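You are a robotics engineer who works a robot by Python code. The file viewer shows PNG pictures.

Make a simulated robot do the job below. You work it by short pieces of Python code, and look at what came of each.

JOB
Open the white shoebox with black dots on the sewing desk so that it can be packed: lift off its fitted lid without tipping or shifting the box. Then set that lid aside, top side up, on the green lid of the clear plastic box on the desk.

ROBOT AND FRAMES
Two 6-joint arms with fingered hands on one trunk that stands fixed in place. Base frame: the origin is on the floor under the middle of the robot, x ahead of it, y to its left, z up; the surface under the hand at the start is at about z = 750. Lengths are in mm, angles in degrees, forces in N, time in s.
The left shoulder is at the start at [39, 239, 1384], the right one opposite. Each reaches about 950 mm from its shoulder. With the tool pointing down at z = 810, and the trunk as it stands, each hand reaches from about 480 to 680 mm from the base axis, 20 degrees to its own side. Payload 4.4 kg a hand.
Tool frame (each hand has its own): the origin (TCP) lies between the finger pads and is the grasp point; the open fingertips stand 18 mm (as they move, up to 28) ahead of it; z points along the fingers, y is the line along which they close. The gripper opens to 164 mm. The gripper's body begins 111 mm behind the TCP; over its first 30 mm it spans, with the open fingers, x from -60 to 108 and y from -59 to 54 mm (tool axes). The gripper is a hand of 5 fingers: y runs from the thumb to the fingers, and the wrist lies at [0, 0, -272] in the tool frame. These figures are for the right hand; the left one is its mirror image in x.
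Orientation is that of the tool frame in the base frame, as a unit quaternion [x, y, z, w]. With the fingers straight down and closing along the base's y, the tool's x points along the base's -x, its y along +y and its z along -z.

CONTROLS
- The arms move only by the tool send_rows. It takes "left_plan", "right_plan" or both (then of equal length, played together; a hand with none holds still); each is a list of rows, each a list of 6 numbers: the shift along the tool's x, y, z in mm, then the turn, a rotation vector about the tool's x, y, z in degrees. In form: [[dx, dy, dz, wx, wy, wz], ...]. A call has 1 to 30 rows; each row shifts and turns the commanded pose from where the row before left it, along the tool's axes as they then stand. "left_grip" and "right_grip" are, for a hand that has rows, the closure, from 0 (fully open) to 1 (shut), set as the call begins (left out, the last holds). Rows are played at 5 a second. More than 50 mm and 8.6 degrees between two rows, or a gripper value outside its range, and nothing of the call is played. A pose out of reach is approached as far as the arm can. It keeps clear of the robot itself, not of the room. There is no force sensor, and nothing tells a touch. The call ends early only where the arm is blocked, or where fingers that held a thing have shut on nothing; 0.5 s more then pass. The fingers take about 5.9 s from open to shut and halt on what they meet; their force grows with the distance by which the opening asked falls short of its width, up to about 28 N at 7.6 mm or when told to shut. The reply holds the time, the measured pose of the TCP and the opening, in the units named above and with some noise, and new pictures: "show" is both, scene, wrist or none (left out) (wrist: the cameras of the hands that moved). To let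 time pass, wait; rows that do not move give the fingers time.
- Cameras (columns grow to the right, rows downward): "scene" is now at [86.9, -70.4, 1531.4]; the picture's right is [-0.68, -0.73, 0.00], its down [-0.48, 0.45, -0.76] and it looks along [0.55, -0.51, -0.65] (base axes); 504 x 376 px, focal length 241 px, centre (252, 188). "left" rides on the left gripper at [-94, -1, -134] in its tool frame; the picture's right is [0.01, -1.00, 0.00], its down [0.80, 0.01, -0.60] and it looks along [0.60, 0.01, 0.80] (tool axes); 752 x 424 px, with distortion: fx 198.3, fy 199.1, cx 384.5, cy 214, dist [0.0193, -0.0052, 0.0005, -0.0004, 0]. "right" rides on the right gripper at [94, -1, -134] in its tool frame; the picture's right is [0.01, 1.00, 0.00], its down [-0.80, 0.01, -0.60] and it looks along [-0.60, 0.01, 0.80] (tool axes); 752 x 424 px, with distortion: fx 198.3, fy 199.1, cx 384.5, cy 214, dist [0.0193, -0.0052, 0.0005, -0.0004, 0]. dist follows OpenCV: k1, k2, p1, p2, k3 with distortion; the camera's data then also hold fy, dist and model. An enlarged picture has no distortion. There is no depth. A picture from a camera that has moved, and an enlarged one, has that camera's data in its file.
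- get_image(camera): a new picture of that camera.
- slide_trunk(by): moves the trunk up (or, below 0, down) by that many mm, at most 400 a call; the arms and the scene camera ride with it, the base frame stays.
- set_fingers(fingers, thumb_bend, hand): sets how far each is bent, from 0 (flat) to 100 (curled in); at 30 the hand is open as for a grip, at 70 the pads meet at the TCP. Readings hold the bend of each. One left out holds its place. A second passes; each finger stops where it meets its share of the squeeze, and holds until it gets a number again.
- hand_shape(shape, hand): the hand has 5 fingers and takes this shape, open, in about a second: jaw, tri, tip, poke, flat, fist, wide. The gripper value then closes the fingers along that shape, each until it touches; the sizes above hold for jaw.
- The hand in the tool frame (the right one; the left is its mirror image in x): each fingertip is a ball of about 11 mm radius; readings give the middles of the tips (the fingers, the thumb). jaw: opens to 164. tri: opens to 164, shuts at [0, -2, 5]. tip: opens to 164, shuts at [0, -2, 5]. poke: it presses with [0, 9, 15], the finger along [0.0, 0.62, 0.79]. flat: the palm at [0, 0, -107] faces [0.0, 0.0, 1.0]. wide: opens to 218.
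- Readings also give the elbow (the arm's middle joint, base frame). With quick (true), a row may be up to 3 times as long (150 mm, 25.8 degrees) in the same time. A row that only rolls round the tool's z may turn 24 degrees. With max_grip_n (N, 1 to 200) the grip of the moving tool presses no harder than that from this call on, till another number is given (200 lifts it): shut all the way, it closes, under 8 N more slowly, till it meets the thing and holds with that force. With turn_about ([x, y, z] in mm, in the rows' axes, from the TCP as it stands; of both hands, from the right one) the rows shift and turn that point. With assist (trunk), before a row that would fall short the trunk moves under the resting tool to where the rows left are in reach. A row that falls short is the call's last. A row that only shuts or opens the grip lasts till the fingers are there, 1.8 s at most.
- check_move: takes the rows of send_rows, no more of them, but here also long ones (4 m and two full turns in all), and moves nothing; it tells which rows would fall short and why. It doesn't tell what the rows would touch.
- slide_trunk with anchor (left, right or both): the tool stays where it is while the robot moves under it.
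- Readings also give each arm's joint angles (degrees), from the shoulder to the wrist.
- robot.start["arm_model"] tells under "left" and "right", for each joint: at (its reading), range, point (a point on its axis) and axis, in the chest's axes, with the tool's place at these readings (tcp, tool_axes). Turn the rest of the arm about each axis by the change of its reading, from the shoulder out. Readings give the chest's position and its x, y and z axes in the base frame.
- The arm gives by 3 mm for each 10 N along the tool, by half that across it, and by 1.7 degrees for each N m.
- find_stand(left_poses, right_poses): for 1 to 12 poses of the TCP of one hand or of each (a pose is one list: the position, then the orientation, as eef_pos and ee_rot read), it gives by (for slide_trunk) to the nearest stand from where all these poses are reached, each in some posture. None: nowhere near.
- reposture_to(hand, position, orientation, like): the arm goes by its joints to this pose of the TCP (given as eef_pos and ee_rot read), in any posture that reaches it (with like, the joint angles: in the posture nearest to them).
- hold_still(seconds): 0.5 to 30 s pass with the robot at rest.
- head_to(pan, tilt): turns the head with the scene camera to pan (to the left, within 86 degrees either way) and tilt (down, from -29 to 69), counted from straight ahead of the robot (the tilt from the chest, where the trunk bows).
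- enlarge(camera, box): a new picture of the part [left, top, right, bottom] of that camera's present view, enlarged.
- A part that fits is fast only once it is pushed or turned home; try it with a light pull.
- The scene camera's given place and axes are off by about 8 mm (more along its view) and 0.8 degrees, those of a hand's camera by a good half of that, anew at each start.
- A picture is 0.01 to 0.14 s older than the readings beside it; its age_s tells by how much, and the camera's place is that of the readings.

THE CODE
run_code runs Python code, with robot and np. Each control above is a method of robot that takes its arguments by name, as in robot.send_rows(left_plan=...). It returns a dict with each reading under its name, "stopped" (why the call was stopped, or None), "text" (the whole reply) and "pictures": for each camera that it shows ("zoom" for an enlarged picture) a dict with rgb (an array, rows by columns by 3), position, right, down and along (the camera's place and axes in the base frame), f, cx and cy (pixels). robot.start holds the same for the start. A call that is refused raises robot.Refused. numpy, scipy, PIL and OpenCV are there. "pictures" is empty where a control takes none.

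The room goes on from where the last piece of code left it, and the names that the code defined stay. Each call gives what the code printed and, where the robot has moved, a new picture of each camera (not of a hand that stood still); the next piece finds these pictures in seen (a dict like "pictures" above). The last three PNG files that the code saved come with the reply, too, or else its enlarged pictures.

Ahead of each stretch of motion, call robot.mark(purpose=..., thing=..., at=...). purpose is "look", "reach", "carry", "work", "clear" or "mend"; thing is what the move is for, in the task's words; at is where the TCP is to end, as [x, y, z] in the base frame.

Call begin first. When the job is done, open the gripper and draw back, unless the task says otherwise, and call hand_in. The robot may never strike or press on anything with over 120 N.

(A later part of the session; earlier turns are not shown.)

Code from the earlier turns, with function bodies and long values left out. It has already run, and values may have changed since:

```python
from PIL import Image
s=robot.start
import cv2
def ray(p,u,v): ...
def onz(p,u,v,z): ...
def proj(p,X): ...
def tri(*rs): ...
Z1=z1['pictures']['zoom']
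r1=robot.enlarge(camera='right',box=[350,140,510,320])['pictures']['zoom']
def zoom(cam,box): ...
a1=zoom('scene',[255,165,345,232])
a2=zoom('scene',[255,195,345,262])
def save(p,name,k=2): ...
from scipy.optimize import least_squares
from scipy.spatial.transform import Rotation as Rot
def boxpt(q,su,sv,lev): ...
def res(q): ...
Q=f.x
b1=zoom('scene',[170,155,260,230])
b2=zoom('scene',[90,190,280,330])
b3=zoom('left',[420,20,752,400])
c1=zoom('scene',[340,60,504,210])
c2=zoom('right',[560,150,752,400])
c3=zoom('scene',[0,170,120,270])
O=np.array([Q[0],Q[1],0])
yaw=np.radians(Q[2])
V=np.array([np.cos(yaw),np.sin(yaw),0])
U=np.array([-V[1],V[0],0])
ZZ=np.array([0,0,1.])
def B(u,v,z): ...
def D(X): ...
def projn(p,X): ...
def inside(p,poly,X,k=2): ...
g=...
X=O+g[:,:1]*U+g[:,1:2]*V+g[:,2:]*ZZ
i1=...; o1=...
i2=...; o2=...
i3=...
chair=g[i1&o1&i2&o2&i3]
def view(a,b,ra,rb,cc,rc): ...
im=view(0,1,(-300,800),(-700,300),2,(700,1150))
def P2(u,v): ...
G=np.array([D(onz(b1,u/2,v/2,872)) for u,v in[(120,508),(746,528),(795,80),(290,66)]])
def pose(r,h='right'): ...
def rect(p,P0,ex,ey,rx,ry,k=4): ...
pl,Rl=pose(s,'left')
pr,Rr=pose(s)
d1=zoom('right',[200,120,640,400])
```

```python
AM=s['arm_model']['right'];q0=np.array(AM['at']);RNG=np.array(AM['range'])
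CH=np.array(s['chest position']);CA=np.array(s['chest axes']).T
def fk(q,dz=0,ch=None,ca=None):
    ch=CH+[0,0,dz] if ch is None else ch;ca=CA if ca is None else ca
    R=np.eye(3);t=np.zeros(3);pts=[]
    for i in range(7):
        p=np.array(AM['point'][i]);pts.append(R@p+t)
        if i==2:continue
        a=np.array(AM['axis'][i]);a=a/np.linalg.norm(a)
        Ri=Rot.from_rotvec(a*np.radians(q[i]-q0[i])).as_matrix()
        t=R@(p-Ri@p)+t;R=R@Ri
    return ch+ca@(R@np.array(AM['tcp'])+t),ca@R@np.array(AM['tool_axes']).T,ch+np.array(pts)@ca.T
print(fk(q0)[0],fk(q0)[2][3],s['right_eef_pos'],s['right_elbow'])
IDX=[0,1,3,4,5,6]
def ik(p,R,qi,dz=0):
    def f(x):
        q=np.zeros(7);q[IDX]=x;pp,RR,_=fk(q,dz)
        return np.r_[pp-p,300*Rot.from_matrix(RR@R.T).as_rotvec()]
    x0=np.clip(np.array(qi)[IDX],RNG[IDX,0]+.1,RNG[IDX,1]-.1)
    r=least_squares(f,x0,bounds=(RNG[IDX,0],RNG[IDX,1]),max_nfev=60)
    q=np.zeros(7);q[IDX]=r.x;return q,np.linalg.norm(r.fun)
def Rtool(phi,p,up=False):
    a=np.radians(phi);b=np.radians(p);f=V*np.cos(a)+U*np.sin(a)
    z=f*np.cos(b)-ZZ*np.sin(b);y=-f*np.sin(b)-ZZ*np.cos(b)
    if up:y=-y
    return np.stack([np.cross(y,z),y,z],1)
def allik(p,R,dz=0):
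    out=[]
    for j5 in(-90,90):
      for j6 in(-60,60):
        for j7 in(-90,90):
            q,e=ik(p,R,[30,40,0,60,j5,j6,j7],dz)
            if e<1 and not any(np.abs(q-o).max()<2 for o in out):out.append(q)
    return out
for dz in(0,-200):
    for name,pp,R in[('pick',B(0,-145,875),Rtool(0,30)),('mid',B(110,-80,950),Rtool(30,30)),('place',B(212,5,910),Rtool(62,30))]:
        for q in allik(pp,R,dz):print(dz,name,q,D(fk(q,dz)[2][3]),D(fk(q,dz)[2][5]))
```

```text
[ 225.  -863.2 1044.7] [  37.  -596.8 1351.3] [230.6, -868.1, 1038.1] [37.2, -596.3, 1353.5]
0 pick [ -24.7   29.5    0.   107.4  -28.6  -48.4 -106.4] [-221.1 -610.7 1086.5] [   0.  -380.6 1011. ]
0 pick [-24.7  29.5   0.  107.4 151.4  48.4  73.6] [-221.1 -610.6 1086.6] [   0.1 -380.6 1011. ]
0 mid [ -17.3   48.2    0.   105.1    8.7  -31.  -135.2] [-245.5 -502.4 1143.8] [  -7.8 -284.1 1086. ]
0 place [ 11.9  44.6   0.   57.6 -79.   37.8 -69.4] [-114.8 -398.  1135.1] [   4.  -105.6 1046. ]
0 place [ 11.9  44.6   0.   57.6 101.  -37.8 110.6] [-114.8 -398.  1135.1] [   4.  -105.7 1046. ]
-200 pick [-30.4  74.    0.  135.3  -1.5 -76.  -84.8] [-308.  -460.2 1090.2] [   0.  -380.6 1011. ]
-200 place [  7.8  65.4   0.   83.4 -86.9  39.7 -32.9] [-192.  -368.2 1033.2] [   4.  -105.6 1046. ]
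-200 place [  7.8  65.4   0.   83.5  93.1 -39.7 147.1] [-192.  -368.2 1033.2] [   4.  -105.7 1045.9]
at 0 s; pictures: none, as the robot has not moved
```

```python
PITCH=25;T0=-15
def tcp_for(cu,cv,ztop,phi):
    a=np.radians(phi);v_=np.array([np.sin(a),np.cos(a)]);u_=np.array([np.cos(a),-np.sin(a)])
    w=np.array([cu,cv])-148*v_+T0*u_
    return B(w[0],w[1],ztop+6)
q=np.array([-24.7,29.5,0,107.4,-28.6,-48.4,73.6])
for name,a in[('pre',(0,-70,890,0)),('pick',(0,0,866,0)),('lift',(0,0,930,0))]+[('c',(350*t,62*t,935,60*t)) for t in(.2,.4,.6,.8,1)]+[('place',(350,62,897,60))]:
    q,e=ik(tcp_for(*a),Rtool(a[3],PITCH,True),q);print(name,q,round(e,1),D(fk(q)[2][3]),D(fk(q)[2][5]))
    if name=='pre':qpre=q.copy()
for t in np.linspace(0,1,11):
    q=q0+(qpre-q0)*t;p,R,pts=fk(q);print(round(t,1),D(p),D(O+R[:,2])*100,'thumb',D(p+R@[0,-96,3]),'fing',D(p+R@[0,93,7]),'wrist',D(pts[5]))
e1=zoom('scene',[180,95,290,180]);save(e1,'e1.png')
```

```text
pre [-35.7  20.5   0.  116.4 -43.7 -44.5  77.6] 0.0 [-227.5 -700.3 1093.5] [ -15.1 -464.5 1011. ]
pick [-26.8  27.6   0.  104.7 -39.9 -43.3  82. ] 0.0 [-222.5 -628.5 1085.9] [ -15.1 -394.5  987. ]
lift [-29.3  35.1   0.  116.  -30.7 -52.4  78.6] 0.0 [-255.7 -608.  1114.6] [ -15.1 -394.5 1051. ]
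c [-28.3  40.4   0.  113.6 -24.5 -41.4  74.4] 0.0 [-266.8 -580.8 1130.8] [ -26.8 -370.4 1056. ]
c [-24.7  44.8   0.  107.7 -14.7 -28.7  65.7] 0.0 [-264.8 -546.6 1140.7] [ -34.2 -329.5 1056. ]
c [-18.   47.6   0.   98.5  12.3 -16.6  37.8] 0.0 [-246.7 -507.4 1142. ] [ -34.1 -273.1 1056. ]
c [ -7.4  47.8   0.   85.1  76.9 -16.6 -31. ] 0.0 [-206.6 -463.1 1135.7] [ -23.2 -203.2 1056. ]
c [  7.9  45.8   0.   64.9 105.2 -32.4 -68.2] 0.0 [-136.6 -409.4 1134.5] [   0.8 -122.3 1056. ]
place [ 10.2  42.4   0.   56.9 110.8 -33.6 -79. ] 0.0 [-114.8 -410.4 1123.3] [   0.8 -122.3 1018. ]
0.0 [-304.8  -57.  1044.7] [   0.2    0.  -100. ] thumb [-372.3   11.3 1041.6] fing [-239.4 -123.1 1037.8] wrist [-305.2  -57.  1316.8]
0.1 [-237.8  -43.5  969.5] [ 14.3  10.6 -98.4] thumb [-304.4   25.4  964.2] fing [-171.8 -109.3  964.8] wrist [-276.5  -72.5 1237.2]
0.2 [-164.1  -44.6  912.2] [ 30.3  20.5 -93.1] thumb [-232.5   22.   901.4] fing [ -94.9 -107.1  913.4] wrist [-246.4 -100.5 1165.4]
0.3 [-92.1 -55.7 875.7] [ 45.2  30.5 -83.8] thumb [-163.4    5.6  855.9] fing [ -18.6 -112.   886.5] wrist [-215.1 -138.6 1103.7]
0.4 [-29.6 -71.9 859.3] [ 56.4  41.3 -71.5] thumb [-103.4  -19.4  827.2] fing [  47.4 -118.6  883.3] wrist [-183.1 -184.1 1053.8]
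0.5 [ 17.  -89.4 859. ] [ 61.7  53.2 -58. ] thumb [-56.6 -49.2 812.3] fing [  94.5 -123.1  898.5] wrist [-150.9 -234.  1016.7]
0.6 [  44.  -106.8  868.6] [ 60.   65.7 -45.6] thumb [-25.2 -81.9 806.8] fing [ 117.  -124.3  924. ] wrist [-119.2 -285.5  992.7]
0.7 [  50.7 -125.   881.5] [ 51.3  77.6 -36.6] thumb [  -8.6 -117.5  806.2] fing [ 113.1 -124.6  950.7] wrist [ -89.  -336.1  981.2]
0.8 [  39.4 -147.2  892. ] [ 36.9  87.  -32.8] thumb [  -4.2 -157.3  807. ] fing [  85.3 -128.7  971. ] wrist [ -60.9 -383.7  981.4]
0.9 [  15.3 -177.1  896.9] [ 18.9  91.8 -34.9] thumb [  -8.  -203.   807.4] fing [  39.8 -142.9  980.2] wrist [ -36.  -426.8  991.9]
1.0 [ -15. -218.  896.] [  0.   90.6 -42.3] thumb [ -15.  -255.9  807.7] fing [ -15.  -172.4  977.3] wrist [ -15.1 -464.5 1011. ]
at 0 s; pictures: e1.png
```

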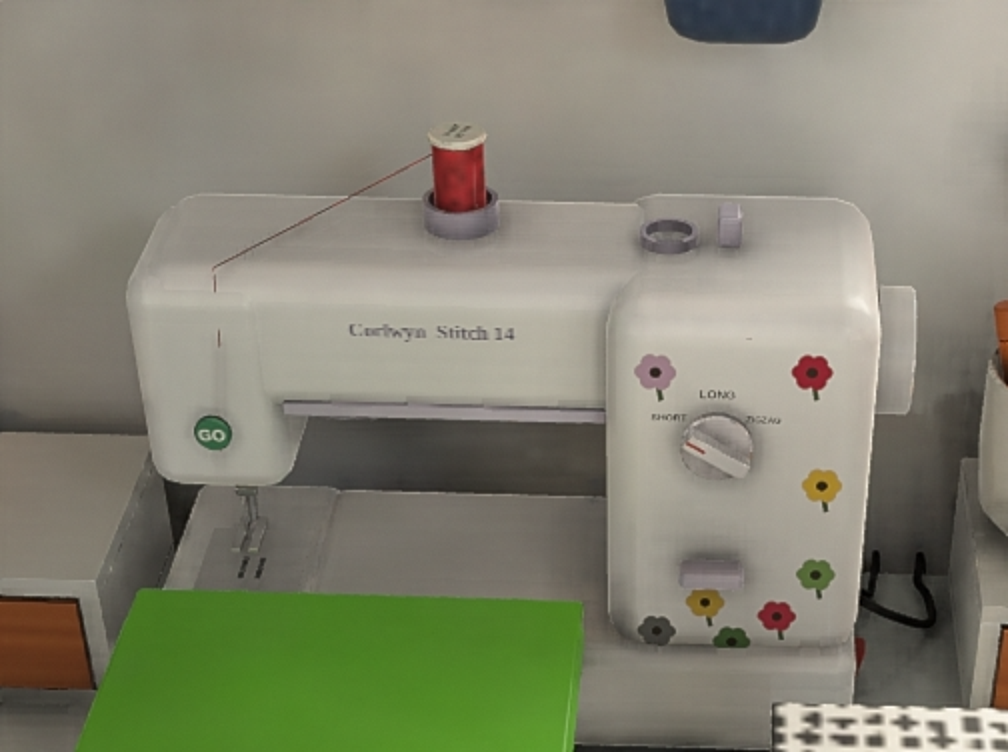

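```python
def quat(R):return Rot.from_matrix(R).as_quat().tolist()
for tgt,phi,p in[((-70,-215,1020),15,40),((-110,-200,1020),25,45),((-50,-225,1030),5,35)]:
    qm,e=ik(B(*tgt),Rtool(phi,p,True),qpre);print(tgt,qm,e,'elbow',fk(qm)[2][3])
    for t in np.linspace(0,1,6):
        q=q0+(qm-q0)*t;pp,R,pts=fk(q);print('  ',round(t,1),D(pp),D(O+R[:,2])*100,'thumb',D(pp+R@[0,-96,3]),'cam',D(pp+R@[108,0,-134]))
print(robot.find_stand(right_poses=[list(tcp_for(350,55,897,60))+quat(Rtool(60,25,True)),list(tcp_for(0,0,866,0))+quat(Rtool(0,25,True))])['text'])
print('lamp',tri(ray(Z1,448,117),ray(r1,171,153)),D(tri(ray(Z1,448,117),ray(r1,171,153))[0]))
f1=zoom('left',[440,200,752,424]);save(f1,'f1.png')
```

```text
(-70, -215, 1020) [-66.  102.1   0.  133.2 -23.6 -57.3 135.3] 22.235981331436342 elbow [ -14.3 -588.  1451.3]
   0.0 [-304.8  -57.  1044.7] [   0.2    0.  -100. ] thumb [-372.3   11.3 1041.6] cam [-381.8 -133.  1178.6]
   0.2 [-209.9    9.2 1036.7] [ 13.9  32.1 -93.7] thumb [-286.3   67.2 1042. ] cam [-291.7 -113.5 1125.5]
   0.4 [ -97.9    6.6 1031.7] [ 35.4  49.3 -79.5] thumb [-183.    48.2 1015.8] cam [-173.7 -141.9 1074.5]
   0.6 [ -22.4  -44.1 1026.4] [ 47.9  59.6 -64.5] thumb [-102.4  -30.2  975.2] cam [ -62.3 -209.6 1051.6]
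   0.8 [ -10.3 -118.2 1015.6] [ 42.2  70.3 -57.3] thumb [ -64.4 -142.9  940.2] cam [   8.6 -283.1 1061.2]
   1.0 [ -60.5 -215.2 1004.7] [ 17.5  76.7 -61.8] thumb [ -75.3 -270.1  927.3] cam [  20.9 -343.5 1085.4]
(-110, -200, 1020) [-66.   97.    0.  121.7 -33.4 -39.9 134.6] 62.09268029093697 elbow [ -42.5 -587.7 1438.1]
   0.0 [-304.8  -57.  1044.7] [   0.2    0.  -100. ] thumb [-372.3   11.3 1041.6] cam [-381.8 -133.  1178.6]
   0.2 [-236.4   -5.9 1024. ] [  9.6  27.  -95.8] thumb [-314.1   50.3 1028.8] cam [-311.4 -125.3 1122.7]
   0.4 [-151.    -6.4 1005.2] [ 26.7  43.2 -86.1] thumb [-238.4   31.9  993.8] cam [-218.4 -152.3 1066.7]
   0.6 [-84.8 -47.5 990.4] [ 39.9  53.3 -74.6] thumb [-170.6  -35.7  948.8] cam [-123.2 -209.6 1033.6]
   0.8 [ -61.  -111.   979.2] [ 40.9  62.9 -66.1] thumb [-125.6 -134.6  912.2] cam [ -50.9 -274.1 1033. ]
   1.0 [ -85.9 -190.4  971.5] [ 26.3  71.1 -65.2] thumb [-111.9 -245.   896.9] cam [ -21.4 -326.8 1054.3]
(-50, -225, 1030) [-55.   86.    0.  140.3 -14.1 -67.3 116.8] 4.456193262520007e-13 elbow [ -83.2 -584.5 1386.6]
   0.0 [-304.8  -57.  1044.7] [   0.2    0.  -100. ] thumb [-372.3   11.3 1041.6] cam [-381.8 -133.  1178.6]
   0.2 [-169.7   10.5 1022.1] [ 24.2  33.4 -91.1] thumb [-242.3   73.4 1022.6] cam [-266.6 -108.6 1099.8]
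   0.4 [ -38.1    3.  1030.2] [ 49.9  52.  -69.3] thumb [-117.3   50.9 1004.8] cam [-127.5 -142.8 1049.9]
   0.6 [  29.3  -45.1 1048.2] [ 56.9  66.7 -48.1] thumb [-40.8 -26.1 985.4] cam [ -10.  -212.6 1048. ]
   0.8 [  18.6 -115.3 1046.8] [ 40.4  80.5 -43.5] thumb [ -22.6 -136.5  962.6] cam [  51.  -281.5 1077.5]
   1.0 [ -50. -225. 1030.] [  7.1  81.6 -57.4] thumb [ -54.6 -277.4  949.6] cam [  48.  -343.8 1106.9]
by: -200.0
lamp (array([ 368.6, -949.2,  829.8]), [2.55311122243395, 2.5531112224341483]) [-263.2  105.2  829.8]
at 0 s; pictures: scene, f1.png
```

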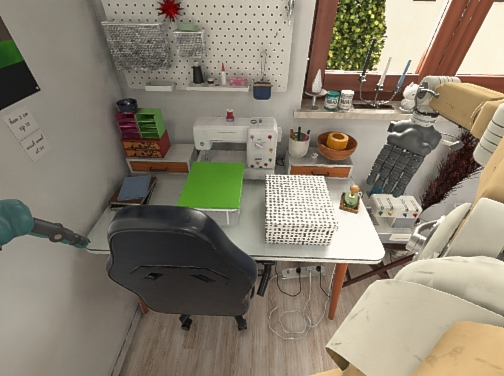

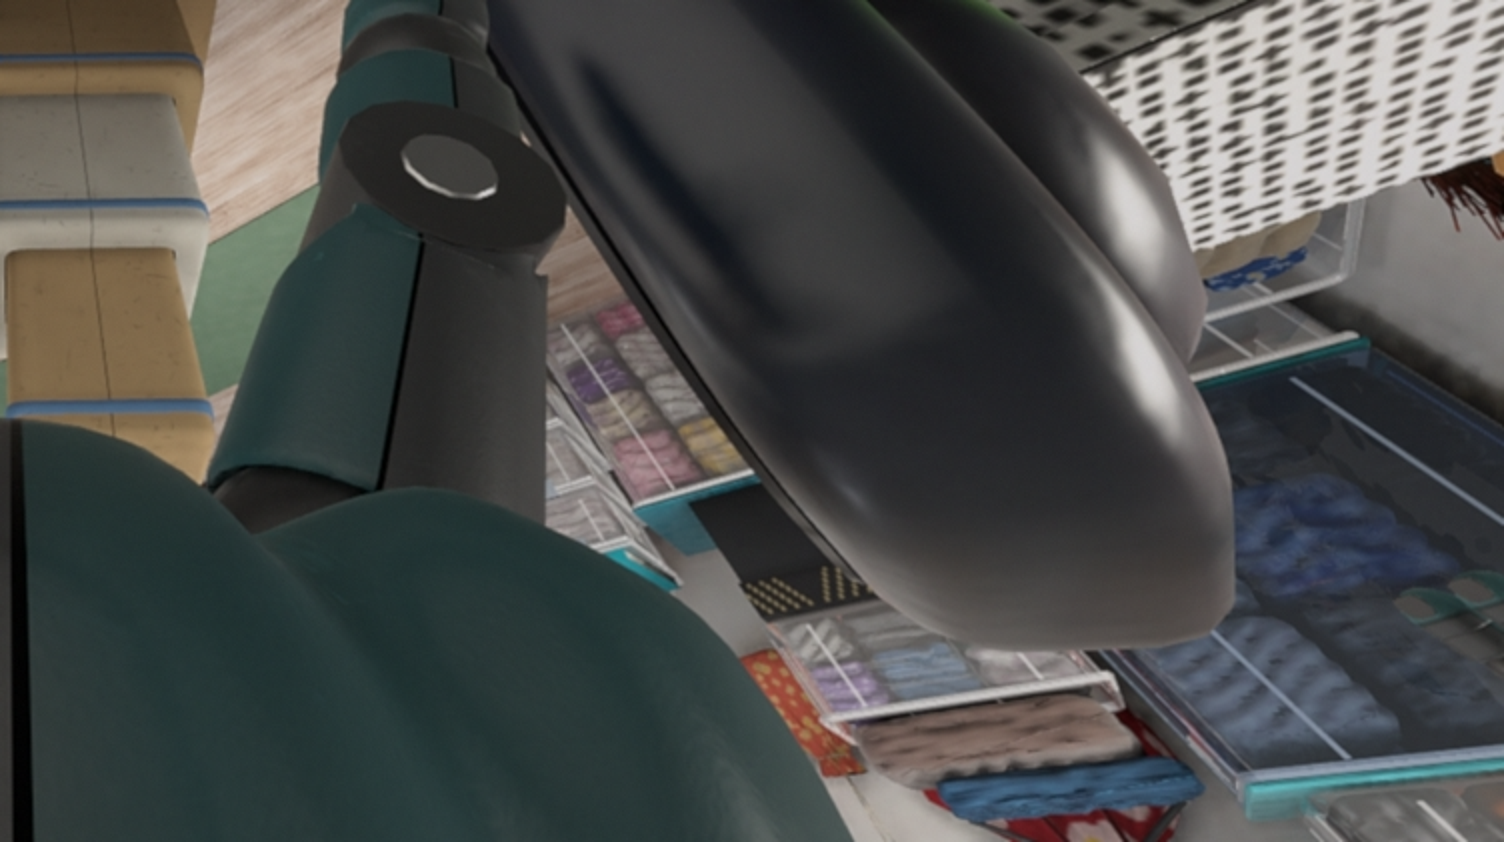

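```python
def fs(p,R):return robot.find_stand(right_poses=[list(map(float,p))+quat(R)])['text']
for name,a in[('pre',(0,-50,880,0)),('pick',(0,0,866,0)),('lift',(0,0,930,0)),('mid',(175,20,935,30)),('over',(350,55,935,60)),('place',(350,55,897,60)),('place55',(345,55,897,55)),('place50',(345,55,897,50))]:
    print(name,[fs(tcp_for(*a),Rtool(a[3],p,True)) for p in(20,25,30)])
SP=s['pictures']
for cam in('left','right'):
    im=SP[cam]['rgb'].copy()
    for xy,col in[((-172,-351),(255,0,0)),((-250,-420),(255,0,255)),((-150,-600),(0,255,0))]:
        for z in range(0,1400,100):
            X=np.array([*xy,z])
            if (X-SP[cam]['position'])@SP[cam]['along']>0.4*np.linalg.norm(X-SP[cam]['position']):
                cv2.circle(im,tuple(int(c) for c in proj(SP[cam],X)),2,col,-1)
    Image.fromarray(im).resize((1504,848)).save(cam+'_o.png')
```

```text
pre ['by: 0.0', 'by: 0.0', 'by: 0.0']
pick ['by: 0.0', 'by: 0.0', 'by: 0.0']
lift ['by: 0.0', 'by: 0.0', 'by: 0.0']
mid ['by: 0.0', 'by: 0.0', 'by: 0.0']
over ['by: -200.0', 'by: -200.0', 'by: -200.0']
place ['by: -200.0', 'by: -200.0', 'by: -200.0']
place55 ['by: -100.0', 'by: -100.0', 'by: -100.0']
place50 ['by: -100.0', 'by: -100.0', 'by: -100.0']
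at 0 s; pictures: scene, left_o.png, right_o.png
```

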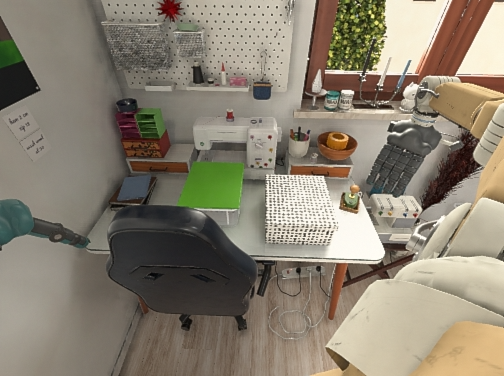

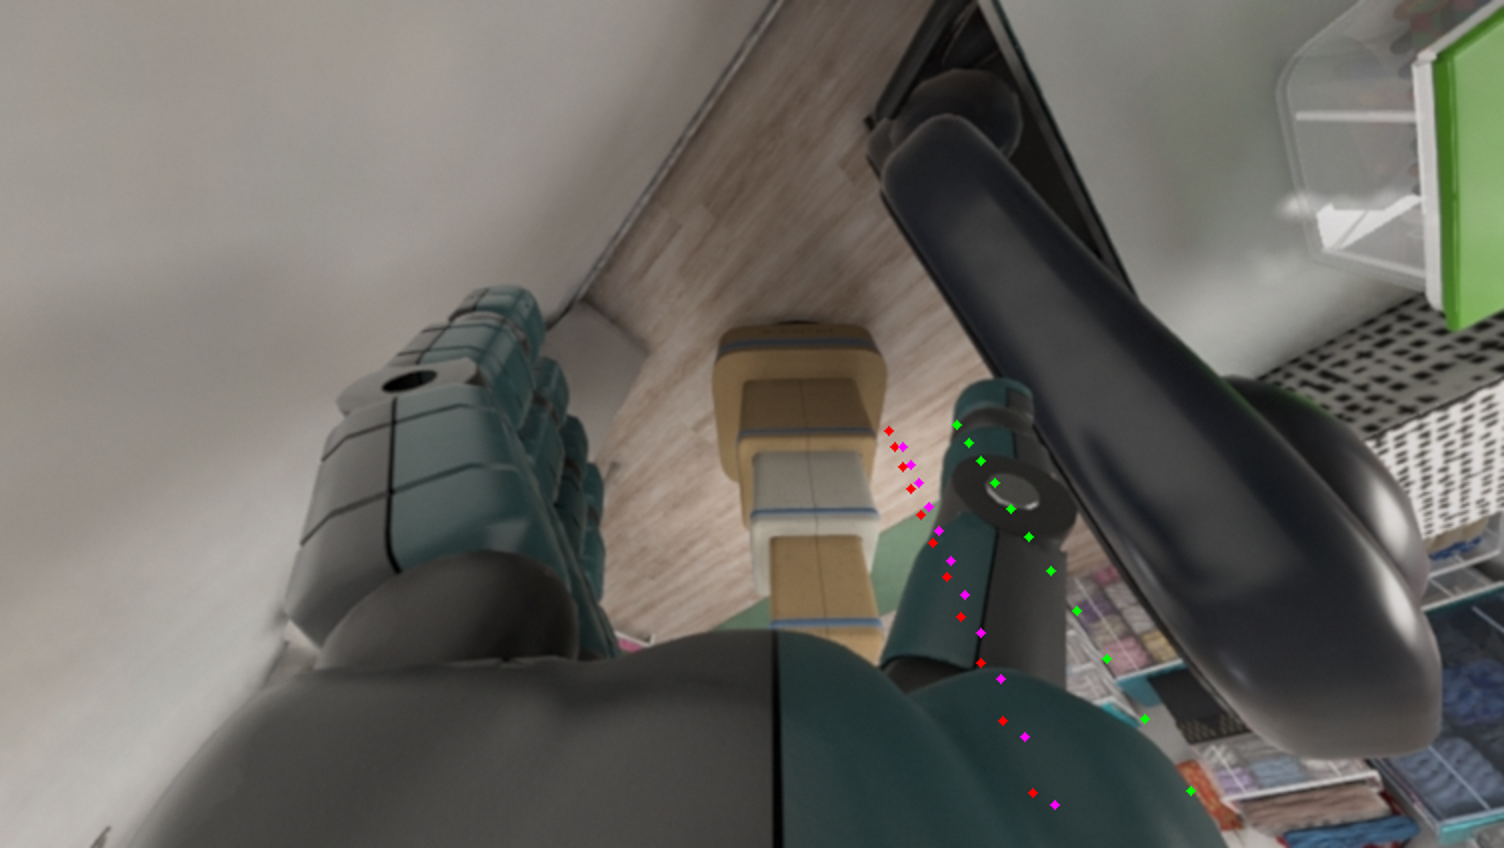

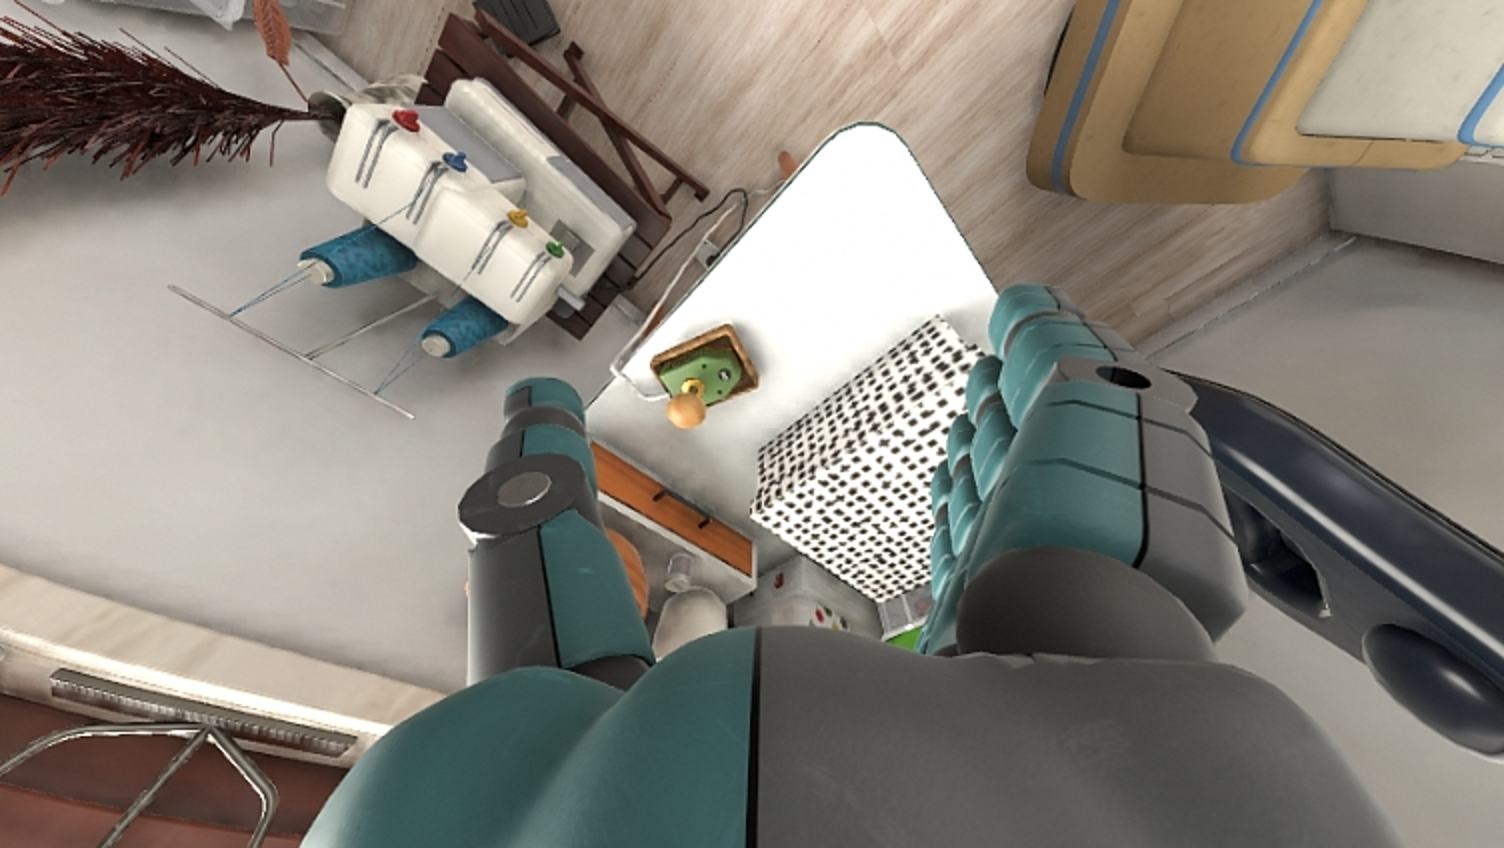

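```python
from scipy.interpolate import CubicSpline,PchipInterpolator
def rows_from(p,R,poses):
    rows=[]
    for pn,Rn in poses:
        rows.append([float(x) for x in np.r_[R.T@(pn-p),np.degrees(Rot.from_matrix(R.T@Rn).as_rotvec())]]);p,R=pn,Rn
    return rows
def stats(rows):
    a=np.array(rows);return np.linalg.norm(a[:,:3],axis=1).max().round(1),np.linalg.norm(a[:,3:],axis=1).max().round(1)
print(robot.check_move(right_plan=rows_from(pr,Rr,[(tcp_for(350,55,897,60),Rtool(60,25,True))]))['text'])
# joint-space way in through a straight wrist
qpre,e=ik(tcp_for(0,-55,880,0),Rtool(0,25,True),qpre);print(qpre)
def straight(pt):
    r=least_squares(lambda x:fk([x[0],x[1],0,x[2],0,0,0])[0]-pt,[-30,60,100]);return r.x,r.cost
for pt in[(-120,-100,1010),(-80,-120,1000),(-60,-130,980),(-150,-60,1020)]:
    x,c=straight(B(*pt));q=[x[0],x[1],0,x[2],-60,0,70];print(pt,x,c,D(O+fk(q)[1][:,2])*100,fk(q)[2][3])
```

```text
every row is in reach
right fingertips at the last pose, as now bent (base frame): [[660.0, -477.0, 987.0], [667.0, -505.0, 987.0], [674.0, -532.0, 987.0], [682.0, -560.0, 987.0], [591.0, -539.0, 817.0]]
[-33.5  21.9   0.  113.1 -43.5 -44.   79.2]
(-120, -100, 1010) [-58.6 110.6  95.1] 799.4468791026577 [ 24.6  47.8 -84.3] [  37.5 -581.8 1473.6]
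(-80, -120, 1000) [-57.  110.6  99.5] 500.2768512489598 [ 31.2  43.3 -84.6] [  38.1 -581.7 1474. ]
(-60, -130, 980) [-57.  110.6 101.9] 91.59141138265213 [ 33.6  40.  -85.2] [  38.1 -581.7 1474. ]
(-150, -60, 1020) [-58.6 110.7  90. ] 505.41724232179496 [ 19.1  54.4 -81.7] [  37.6 -581.8 1473.7]
at 0 s; pictures: scene
```

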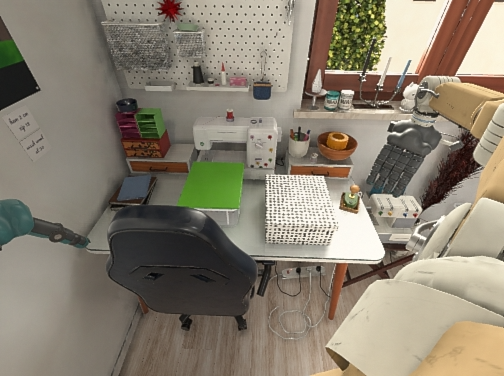

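```python
HP=np.array([[0,-111,3],[0,-96,16],[54,105,7],[-54,105,7],[54,93,18],[-54,93,18],[108,0,-134],[64,-59,-111],[-64,-59,-111]]).T
for tgt,phi,p in[((-15,-165,1030),0,22),((-15,-180,1010),0,20),((-15,-150,1020),3,25)]:
    qm,e=ik(B(*tgt),Rtool(phi,p,True),qpre);print(tgt,qm,round(e,2),'elbow',fk(qm)[2][3],fs(B(*tgt),Rtool(phi,p,True)))
    a=fk(q0)[0];b=B(*tgt);d=(b-a)/np.linalg.norm(b-a)
    for t in np.linspace(0,1,9):
        q=q0+(qm-q0)*t;pp,R,pts=fk(q);print('  ',round(t,2),D(pp),'lowest',round((pp[2]+(R@HP)[2]).min()),'off line',round(np.linalg.norm(np.cross(pp-a,d))))
```

```text
(-15, -165, 1030) [-33.8  47.4   0.  131.1 -26.2 -65.5  82.9] 0.0 elbow [-135.7 -492.  1171.7] by: 0.0
   0.0 [-304.8  -57.  1044.7] lowest 1027 off line 0
   0.12 [-205.9  -13.   991.3] lowest 957 off line 91
   0.25 [-101.1    4.1  968.7] lowest 929 off line 145
   0.38 [-12.5   1.4 975.3] lowest 943 off line 167
   0.5 [  44.7  -12.4 1000.3] lowest 951 off line 166
   0.62 [  65.3  -32.7 1028.2] lowest 953 off line 152
   0.75 [  54.3  -60.9 1045. ] lowest 949 off line 123
   0.88 [  23.2 -102.9 1044.4] lowest 939 off line 73
   1.0 [ -15. -165. 1030.] lowest 926 off line 0
(-15, -180, 1010) [-35.1  37.9   0.  129.1 -34.3 -59.6  80.1] 0.0 elbow [-156.5 -446.4 1139.7] by: 0.0
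   0.0 [-304.8  -57.  1044.7] lowest 1027 off line 0
   0.12 [-209.6  -22.9  977.4] lowest 946 off line 90
   0.25 [-107.3  -14.   941. ] lowest 904 off line 144
   0.38 [-18.4 -22.4 936.5] lowest 905 off line 165
   0.5 [ 41.8 -39.3 955.4] lowest 906 off line 161
   0.62 [ 66.2 -60.2 983.5] lowest 910 off line 144
   0.75 [  57.5  -86.5 1006.2] lowest 912 off line 114
   0.88 [  25.9 -124.3 1015. ] lowest 909 off line 68
   1.0 [ -15. -180. 1010.] lowest 905 off line 0
(-15, -150, 1020) [-34.2  54.5   0.  128.6 -19.9 -62.2  86.1] 0.0 elbow [-124.  -520.5 1202.7] by: 0.0
   0.0 [-304.8  -57.  1044.7] lowest 1027 off line 0
   0.12 [-208.1  -10.6  999.9] lowest 966 off line 83
   0.25 [-106.9    9.6  983. ] lowest 944 off line 133
   0.38 [-21.7  10.1 991.3] lowest 960 off line 154
   0.5 [  33.5   -1.1 1014.1] lowest 963 off line 157
   0.62 [  54.6  -19.4 1036.7] lowest 960 off line 147
   0.75 [  46.3  -46.4 1046.9] lowest 951 off line 121
   0.88 [  19.3  -87.9 1039.8] lowest 935 off line 73
   1.0 [ -15. -150. 1020.] lowest 918 off line 0
at 0 s; pictures: scene
```

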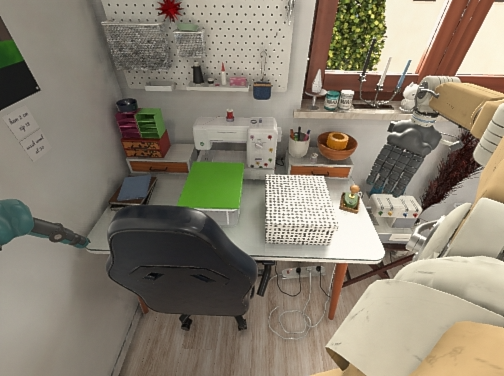

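```python
pm=B(-15,-170,1025);Rm=Rtool(0,22,True);qm,e=ik(pm,Rm,qpre)
robot.mark(purpose='reach',thing='lid of the white shoebox with black dots',at=[float(x) for x in tcp_for(0,0,866,0)])
r=robot.reposture_to(hand='right',position=[float(x) for x in pm],orientation=quat(Rm),like=[float(x) for x in qm])
print(r['text'])
```

```text
clock: 4.9
left_eef_pos: [632.5, 83.4, 1039.9]
left_ee_rot: [0.0, 1.0, 0.001, -0.001]
left_gripper_width: 163.9
left_shape: jaw
left_bend: [30.0, 30.0]
left_fingertips: [[-43.0, 92.3, 5.8], [-14.5, 92.8, 6.0], [14.1, 93.1, 5.3], [43.1, 93.8, 5.5], [-0.8, -97.5, 2.4]]
left_joint angles: [56.9, -1.1, 0.0, 62.9, 7.5, -116.1, 108.7]
left_elbow: [336.7, 178.2, 1201.3]
right_eef_pos: [352.6, -579.6, 1024.3]
right_ee_rot: [0.766, 0.317, 0.213, 0.517]
right_gripper_width: 163.9
right_shape: jaw
right_bend: [30.0, 30.0]
right_fingertips: [[42.4, 92.5, 7.6], [13.9, 92.8, 7.3], [-14.1, 92.7, 7.0], [-43.1, 93.7, 6.6], [-0.6, -95.3, 4.0]]
right_joint angles: [-35.1, 45.9, 0.0, 132.1, -27.7, -65.0, 82.3]
right_elbow: [-147.5, -485.8, 1169.2]
trunk travel left (down, up): [-626.0, 116.0]
chest position: [8.4, -3.5, 1374.0]
chest axes: [[1.0, 0.0, -0.0073], [0.0, 1.0, 0.0028], [0.0073, -0.0028, 1.0]]
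head pan, tilt: [-42.9, 40.4]
at 5 s; pictures: scene, right
```

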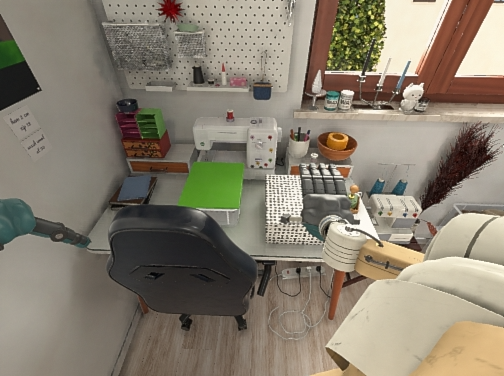

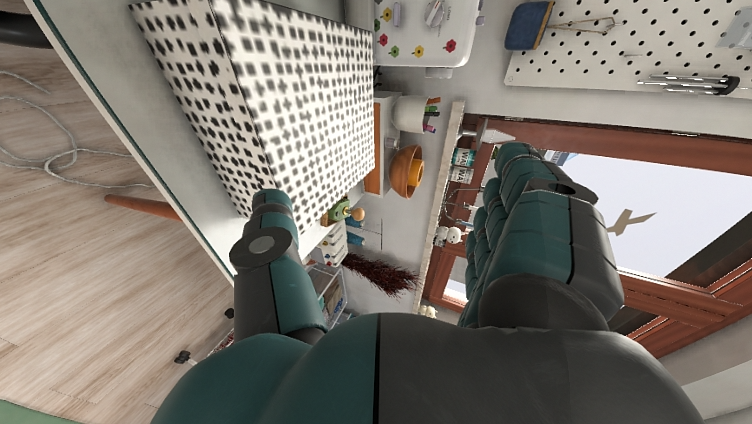

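```python
rA=r;hA1=zoom('right',[110,0,400,250]);hA=seen['right'];sA=zoom('scene',[255,150,375,255])
def path(keys,n,ease=True):
    # keys: rows of (u,v,z,phi,pitch); smooth curve through them
    K=np.array(keys,float);d=np.r_[0,np.cumsum(np.linalg.norm(np.diff(K*[1,1,1,3,3],axis=0),axis=1))];d/=d[-1]
    f=PchipInterpolator(d,K);t=np.arange(1,n+1)/n
    if ease:t=0.3*t+0.7*(3*t**2-2*t**3)
    return [(B(*k[:3]),Rtool(k[3],k[4],True)) for k in f(t)]
cmd=(pm,Rm)
def brief(r):
    p,R=pose(r);T=np.array(r['right_fingertips'])
    print('t',r['clock'],'stopped',r['stopped'],'tcp',D(p),'cmd',D(cmd[0]),'rot err',np.degrees(Rot.from_matrix(cmd[1].T@R).as_rotvec()),'w',r['right_gripper_width'],'bend',r['right_bend'],'q',r['right_joint angles'],'trunk',r['trunk travel left (down, up)'])
    print('tips tool',T.tolist());print('tips desk',np.round(D(p+T@R.T),1).tolist())
def go(poses,**kw):
    global cmd
    rows=rows_from(*cmd,poses);c=robot.check_move(right_plan=rows)['text']
    if 'every row is in reach' not in c:print(c);return None
    r=robot.send_rows(right_plan=rows,**kw);cmd=poses[-1];print(stats(rows));brief(r);return r
r=go(path([(-15,-170,1025,0,22),(-15,-186,950,0,24),(-15,-180,878,0,25)],20),right_grip=0.62)
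```

```text
(np.float64(9.9), np.float64(0.2))
t 9.4 stopped None tcp [ -14.5 -179.6  879. ] cmd [ -15. -180.  878.] rot err [ 0.1 -0.1  0.1] w 62.6 bend [55.0, 55.0] q [-31.4, 24.3, 0.0, 110.5, -42.1, -44.1, 80.6] trunk [-626.0, 116.0]
tips tool [[43.2, 42.0, 6.1], [13.6, 41.7, 5.8], [-14.9, 41.7, 6.4], [-42.5, 42.0, 5.5], [0.9, -46.2, 3.3]]
tips desk [[28.6, -156.1, 914.5], [-1.0, -156.6, 914.3], [-29.5, -156.1, 914.0], [-57.1, -156.9, 914.6], [-13.5, -196.2, 835.8]]
at 9 s; pictures: scene, right, 055_zoom.png, 056_zoom.png
```

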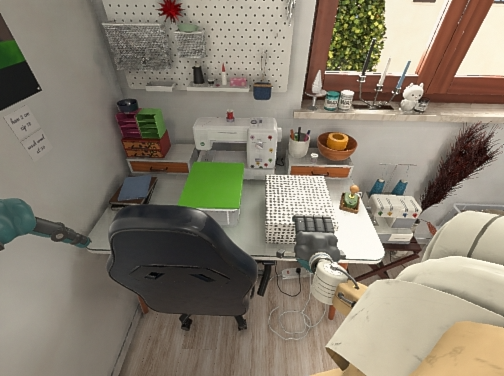

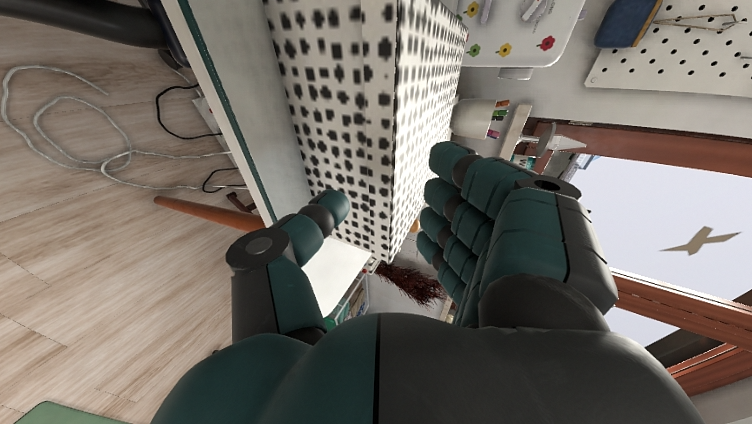

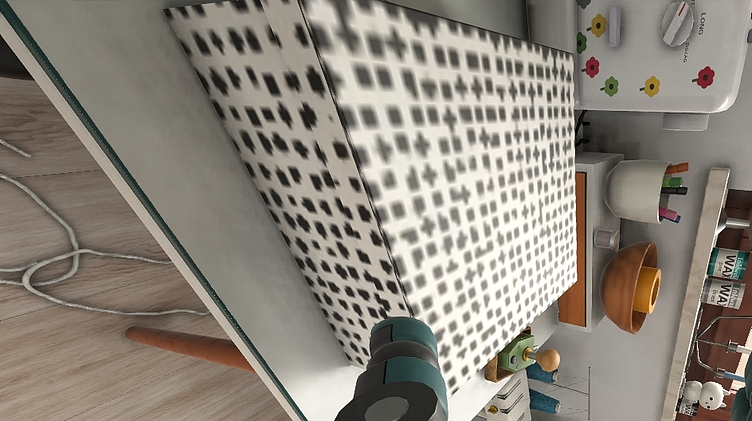

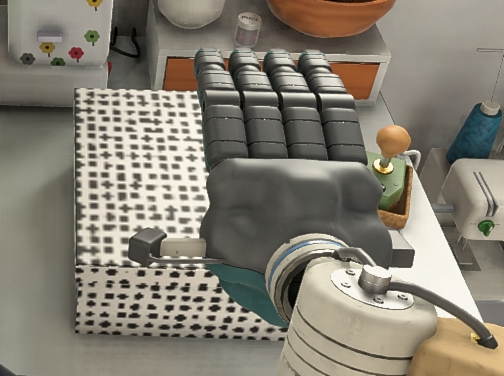

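```python
rB=r;hB=seen['right']
hB1=zoom('right',[250,0,500,280]);hB2=zoom('right',[295,165,425,270]);hB3=zoom('right',[395,130,520,270])
sB=zoom('scene',[260,200,350,267])
save(hB1,'h1.png');save(hB2,'h2.png');save(sB,'h3.png')
def tcp_for(cu,cv,ztop,phi,t0):
    a=np.radians(phi);v_=np.array([np.sin(a),np.cos(a)]);u_=np.array([np.cos(a),-np.sin(a)])
    w=np.array([cu,cv])-146.5*v_+t0*u_
    return B(w[0],w[1],ztop+1)
for PH,t0,P_ in[(30,-70,13.5),(30,-70,8),(34,-62,13.5),(34,-62,8)]:
    q=qpre.copy();print(PH,t0,P_)
    for name,a in[('pick',(0,0,866,0)),('lift',(0,0,925,0))]+[('c',(350*t,55*t**3,925,PH*t)) for t in(.25,.5,.75,.9,1)]+[('place',(350,55,897,PH))]:
        pp=tcp_for(*a,t0);R=Rtool(a[3],P_,True);q,e=ik(pp,R,q)
        cl=[round(float(np.linalg.norm(chair-D(pp+R@np.array(x)),axis=1).min())) for x in([108,0,-145],[0,0,-272],[64,0,-173])]
        print('  ',name,q,round(e,1),cl)
```

```text
30 -70 13.5
   pick [-30.   27.3   0.   94.2 -71.9 -37.4 113.7] 0.0 [127, 241, 167]
   lift [-34.1  33.2   0.  106.1 -58.7 -42.5 103.9] 0.0 [141, 232, 179]
   c [-29.3  30.2   0.  105.3 -58.  -35.7  96.8] 0.0 [96, 196, 136]
   c [-22.8  28.1   0.  102.4 -54.3 -28.8  88.5] 0.0 [64, 160, 96]
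   c [-14.2  27.3   0.   96.  -46.9 -21.6  78.4] 0.0 [52, 131, 77]
   c [ -7.6  27.4   0.   89.8 -40.4 -16.7  70.9] 0.0 [46, 122, 79]
   c [ -2.4  27.7   0.   84.1 -34.5 -13.   64.6] 0.0 [42, 120, 81]
   place [ -1.2  25.8   0.   78.3 -52.5  -9.7  81.1] 0.0 [32, 111, 72]
30 -70 8
   pick [-28.5  24.9   0.   89.  -86.6 -39.2 125.5] 0.0 [124, 246, 166]
   lift [-32.9  29.9   0.  101.7 -72.5 -41.9 113.4] 0.0 [136, 234, 174]
   c [-28.5  27.3   0.  100.9 -74.4 -34.7 109.6] 0.0 [91, 200, 131]
   c [-22.3  25.6   0.   98.  -74.5 -27.3 105.6] 0.0 [57, 164, 90]
   c [-13.8  25.2   0.   91.8 -73.9 -19.5 102.8] 0.0 [45, 135, 69]
   c [ -7.3  25.5   0.   85.5 -75.7 -14.3 104. ] 0.0 [40, 115, 72]
   c [ -2.1  25.9   0.   79.8 -81.4 -10.5 109.6] 0.0 [37, 111, 75]
   place [  -0.6   24.3    0.    73.5 -108.3  -11.1  135.3] 0.0 [27, 103, 63]
34 -62 13.5
   pick [-29.4  26.5   0.   94.4 -71.7 -37.5 112.3] 0.0 [119, 233, 159]
   lift [-33.3  32.2   0.  106.3 -58.5 -42.6 102.3] 0.0 [133, 224, 172]
   c [-29.1  30.2   0.  105.2 -58.1 -34.7  96.5] 0.0 [93, 195, 133]
   c [-22.9  29.2   0.  101.9 -54.4 -26.7  89.3] 0.0 [65, 165, 99]
   c [-14.3  29.3   0.   94.9 -46.1 -18.1  79.1] 0.0 [56, 145, 84]
   c [ -7.5  29.8   0.   88.1 -36.9 -12.2  69.2] 0.0 [55, 139, 89]
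   c [ -2.   30.1   0.   81.9 -24.7  -7.8  56.5] 0.0 [52, 141, 94]
   place [ -0.8  28.2   0.   76.1 -55.9  -4.2  85.9] 0.0 [44, 131, 84]
34 -62 8
   pick [-27.9  24.1   0.   89.2 -86.4 -39.2 124.2] 0.0 [117, 239, 158]
   lift [-32.3  28.9   0.  101.9 -72.3 -41.9 112. ] 0.0 [129, 227, 166]
   c [-28.3  27.3   0.  100.8 -74.8 -33.8 109.8] 0.0 [88, 199, 129]
   c [-22.4  26.6   0.   97.5 -76.  -25.4 107.8] 0.0 [59, 169, 93]
   c [-13.9  27.1   0.   90.6 -78.  -16.4 108.5] 0.0 [49, 146, 76]
   c [ -7.1  27.8   0.   83.8 -85.8 -10.4 115.9] 0.0 [49, 131, 82]
   c [  -1.7   28.3    0.    77.5 -106.    -6.7  136. ] 0.0 [48, 132, 89]
   place [  -0.1   26.5    0.    71.1 -136.5   -9.4  165. ] 0.0 [38, 122, 75]
at 9 s; pictures: h1.png, h2.png, h3.png
```

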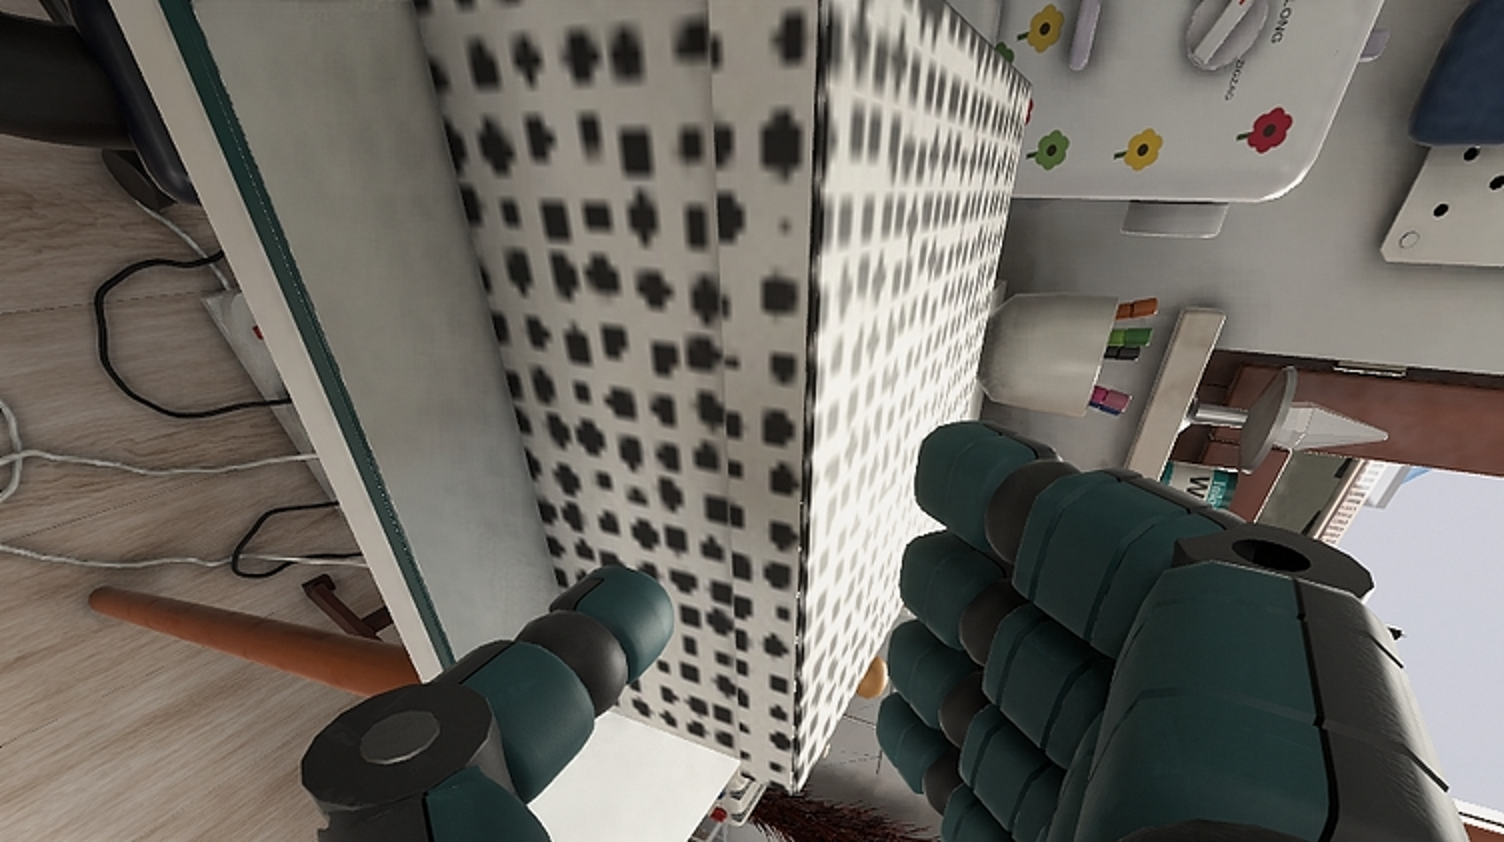

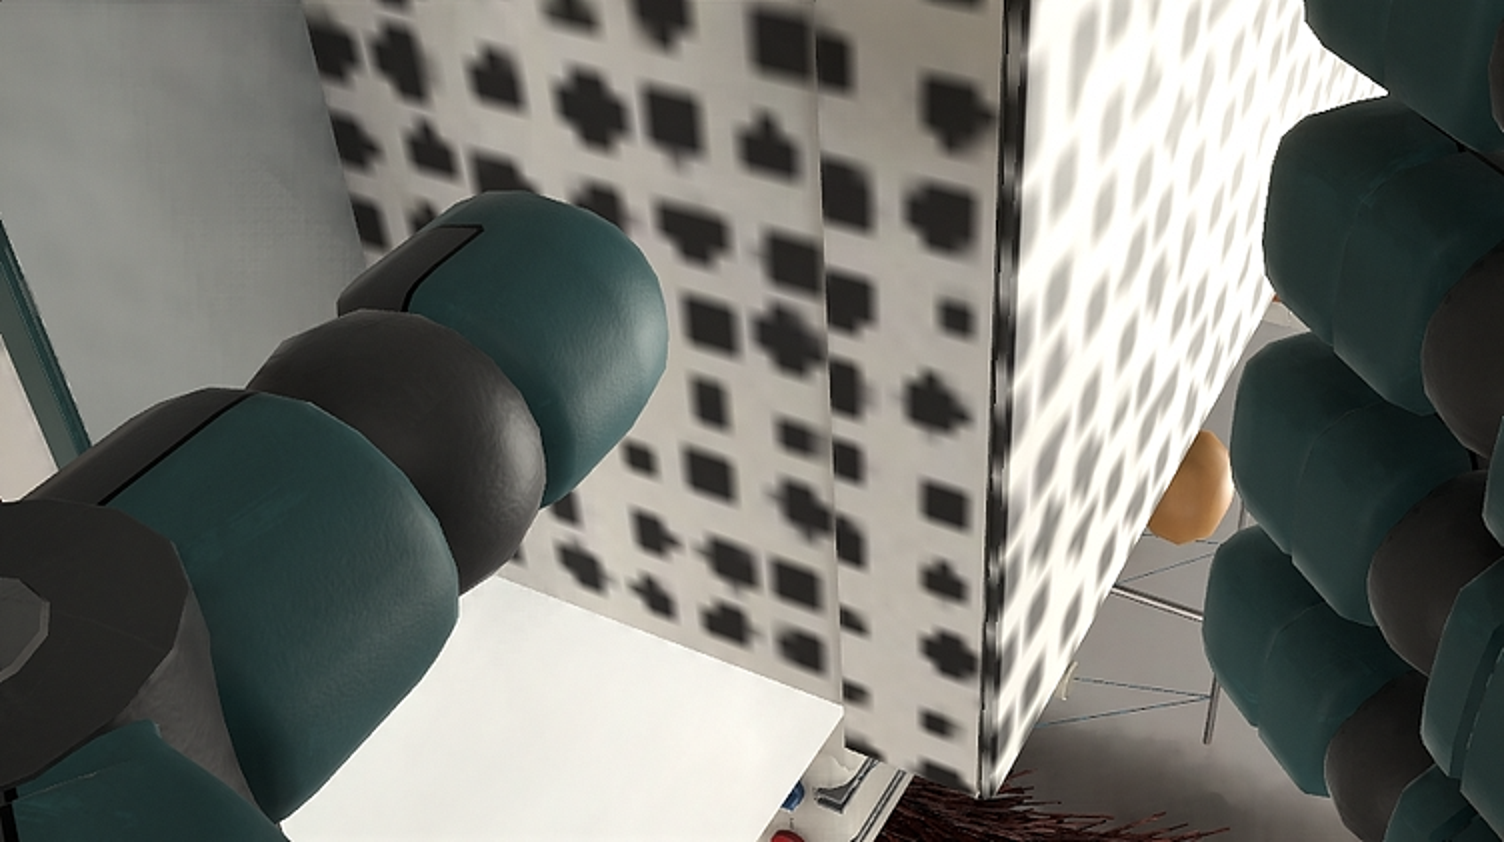

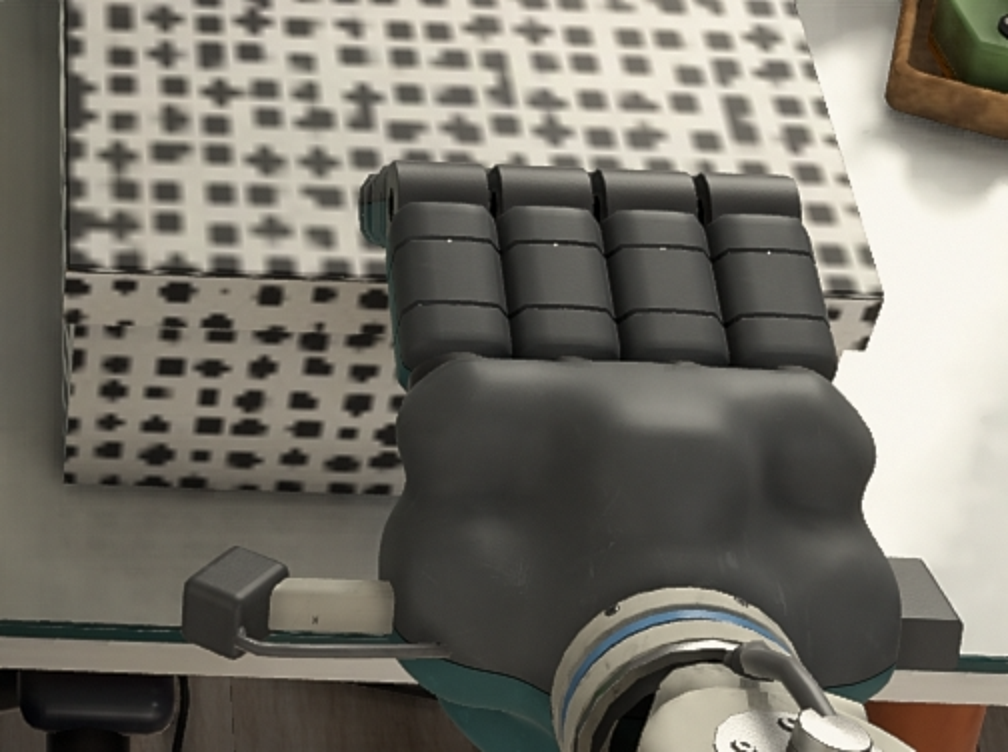

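```python
def corr(p,c):
    M=np.stack([p['right'],p['down'],p['along']],1);M2=M@Rot.from_rotvec(np.radians(c[3:])).as_matrix()
    q=dict(p);q['position']=np.array(p['position'])+M@c[:3];q['right'],q['down'],q['along']=M2.T;return q
def plane(q,name):
    cx,cy,yw,W,L,zt,h,oh,zb=q[:9]
    v=np.array([np.cos(np.radians(yw)),np.sin(np.radians(yw)),0]);u=np.array([-v[1],v[0],0]);c=np.array([cx,cy,0.])
    if name=='top':return c+zt*ZZ,-u,-v
    if name=='skirt':return c+zt*ZZ-L/2*v,-u,-ZZ
    if name=='wall':return c+zt*ZZ-(L/2-(q[9] if len(q)>9 else oh))*v,-u,-ZZ
def rect0(p,P0,ex,ey,rx,ry,k=3):
    xs=np.arange(rx[0],rx[1],1/k);ys=np.arange(ry[0],ry[1],1/k)
    Xg=P0+xs[None,:,None]*ex+ys[:,None,None]*ey
    uv,_=projn(p,Xg.reshape(-1,3));uv=uv.reshape(len(ys),len(xs),2).astype(np.float32)
    return cv2.GaussianBlur(cv2.remap(cv2.cvtColor(p['rgb'],cv2.COLOR_RGB2GRAY),uv[...,0]-.5,uv[...,1]-.5,cv2.INTER_LINEAR),(0,0),k*.8).astype(np.float32)
def match(pa,pb,PL,x,y,hx,hy,m=7,k=3,thr=.8):
    A=rect0(pa,*PL,(x-hx,x+hx),(y-hy,y+hy),k);Bm=rect0(pb,*PL,(x-hx-m,x+hx+m),(y-hy-m,y+hy+m),k)
    if A.min()<3 or A.std()<8:return None
    S=cv2.matchTemplate(Bm,A,cv2.TM_CCOEFF_NORMED);j,i=np.unravel_index(S.argmax(),S.shape)
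    if S[j,i]<thr or not(0<i<S.shape[1]-1 and 0<j<S.shape[0]-1):return None
    di=(S[j,i-1]-S[j,i+1])/2/(S[j,i-1]-2*S[j,i]+S[j,i+1]);dj=(S[j-1,i]-S[j+1,i])/2/(S[j-1,i]-2*S[j,i]+S[j+1,i])
    return (i+di)/k-m,(j+dj)/k-m
cobs=[(p,'h' if p in_ else 's',uv,su,sv,l) for p,uv,su,sv,l in []] if False else []
```

```text
Traceback (most recent call last):
  File "code17", line 23
    cobs=[(p,'h' if p in_ else 's',uv,su,sv,l) for p,uv,su,sv,l in []] if False else []
             ^^^^^^^^
SyntaxError: expected 'else' after 'if' expression
at 9 s; pictures: none, as the robot has not moved
```

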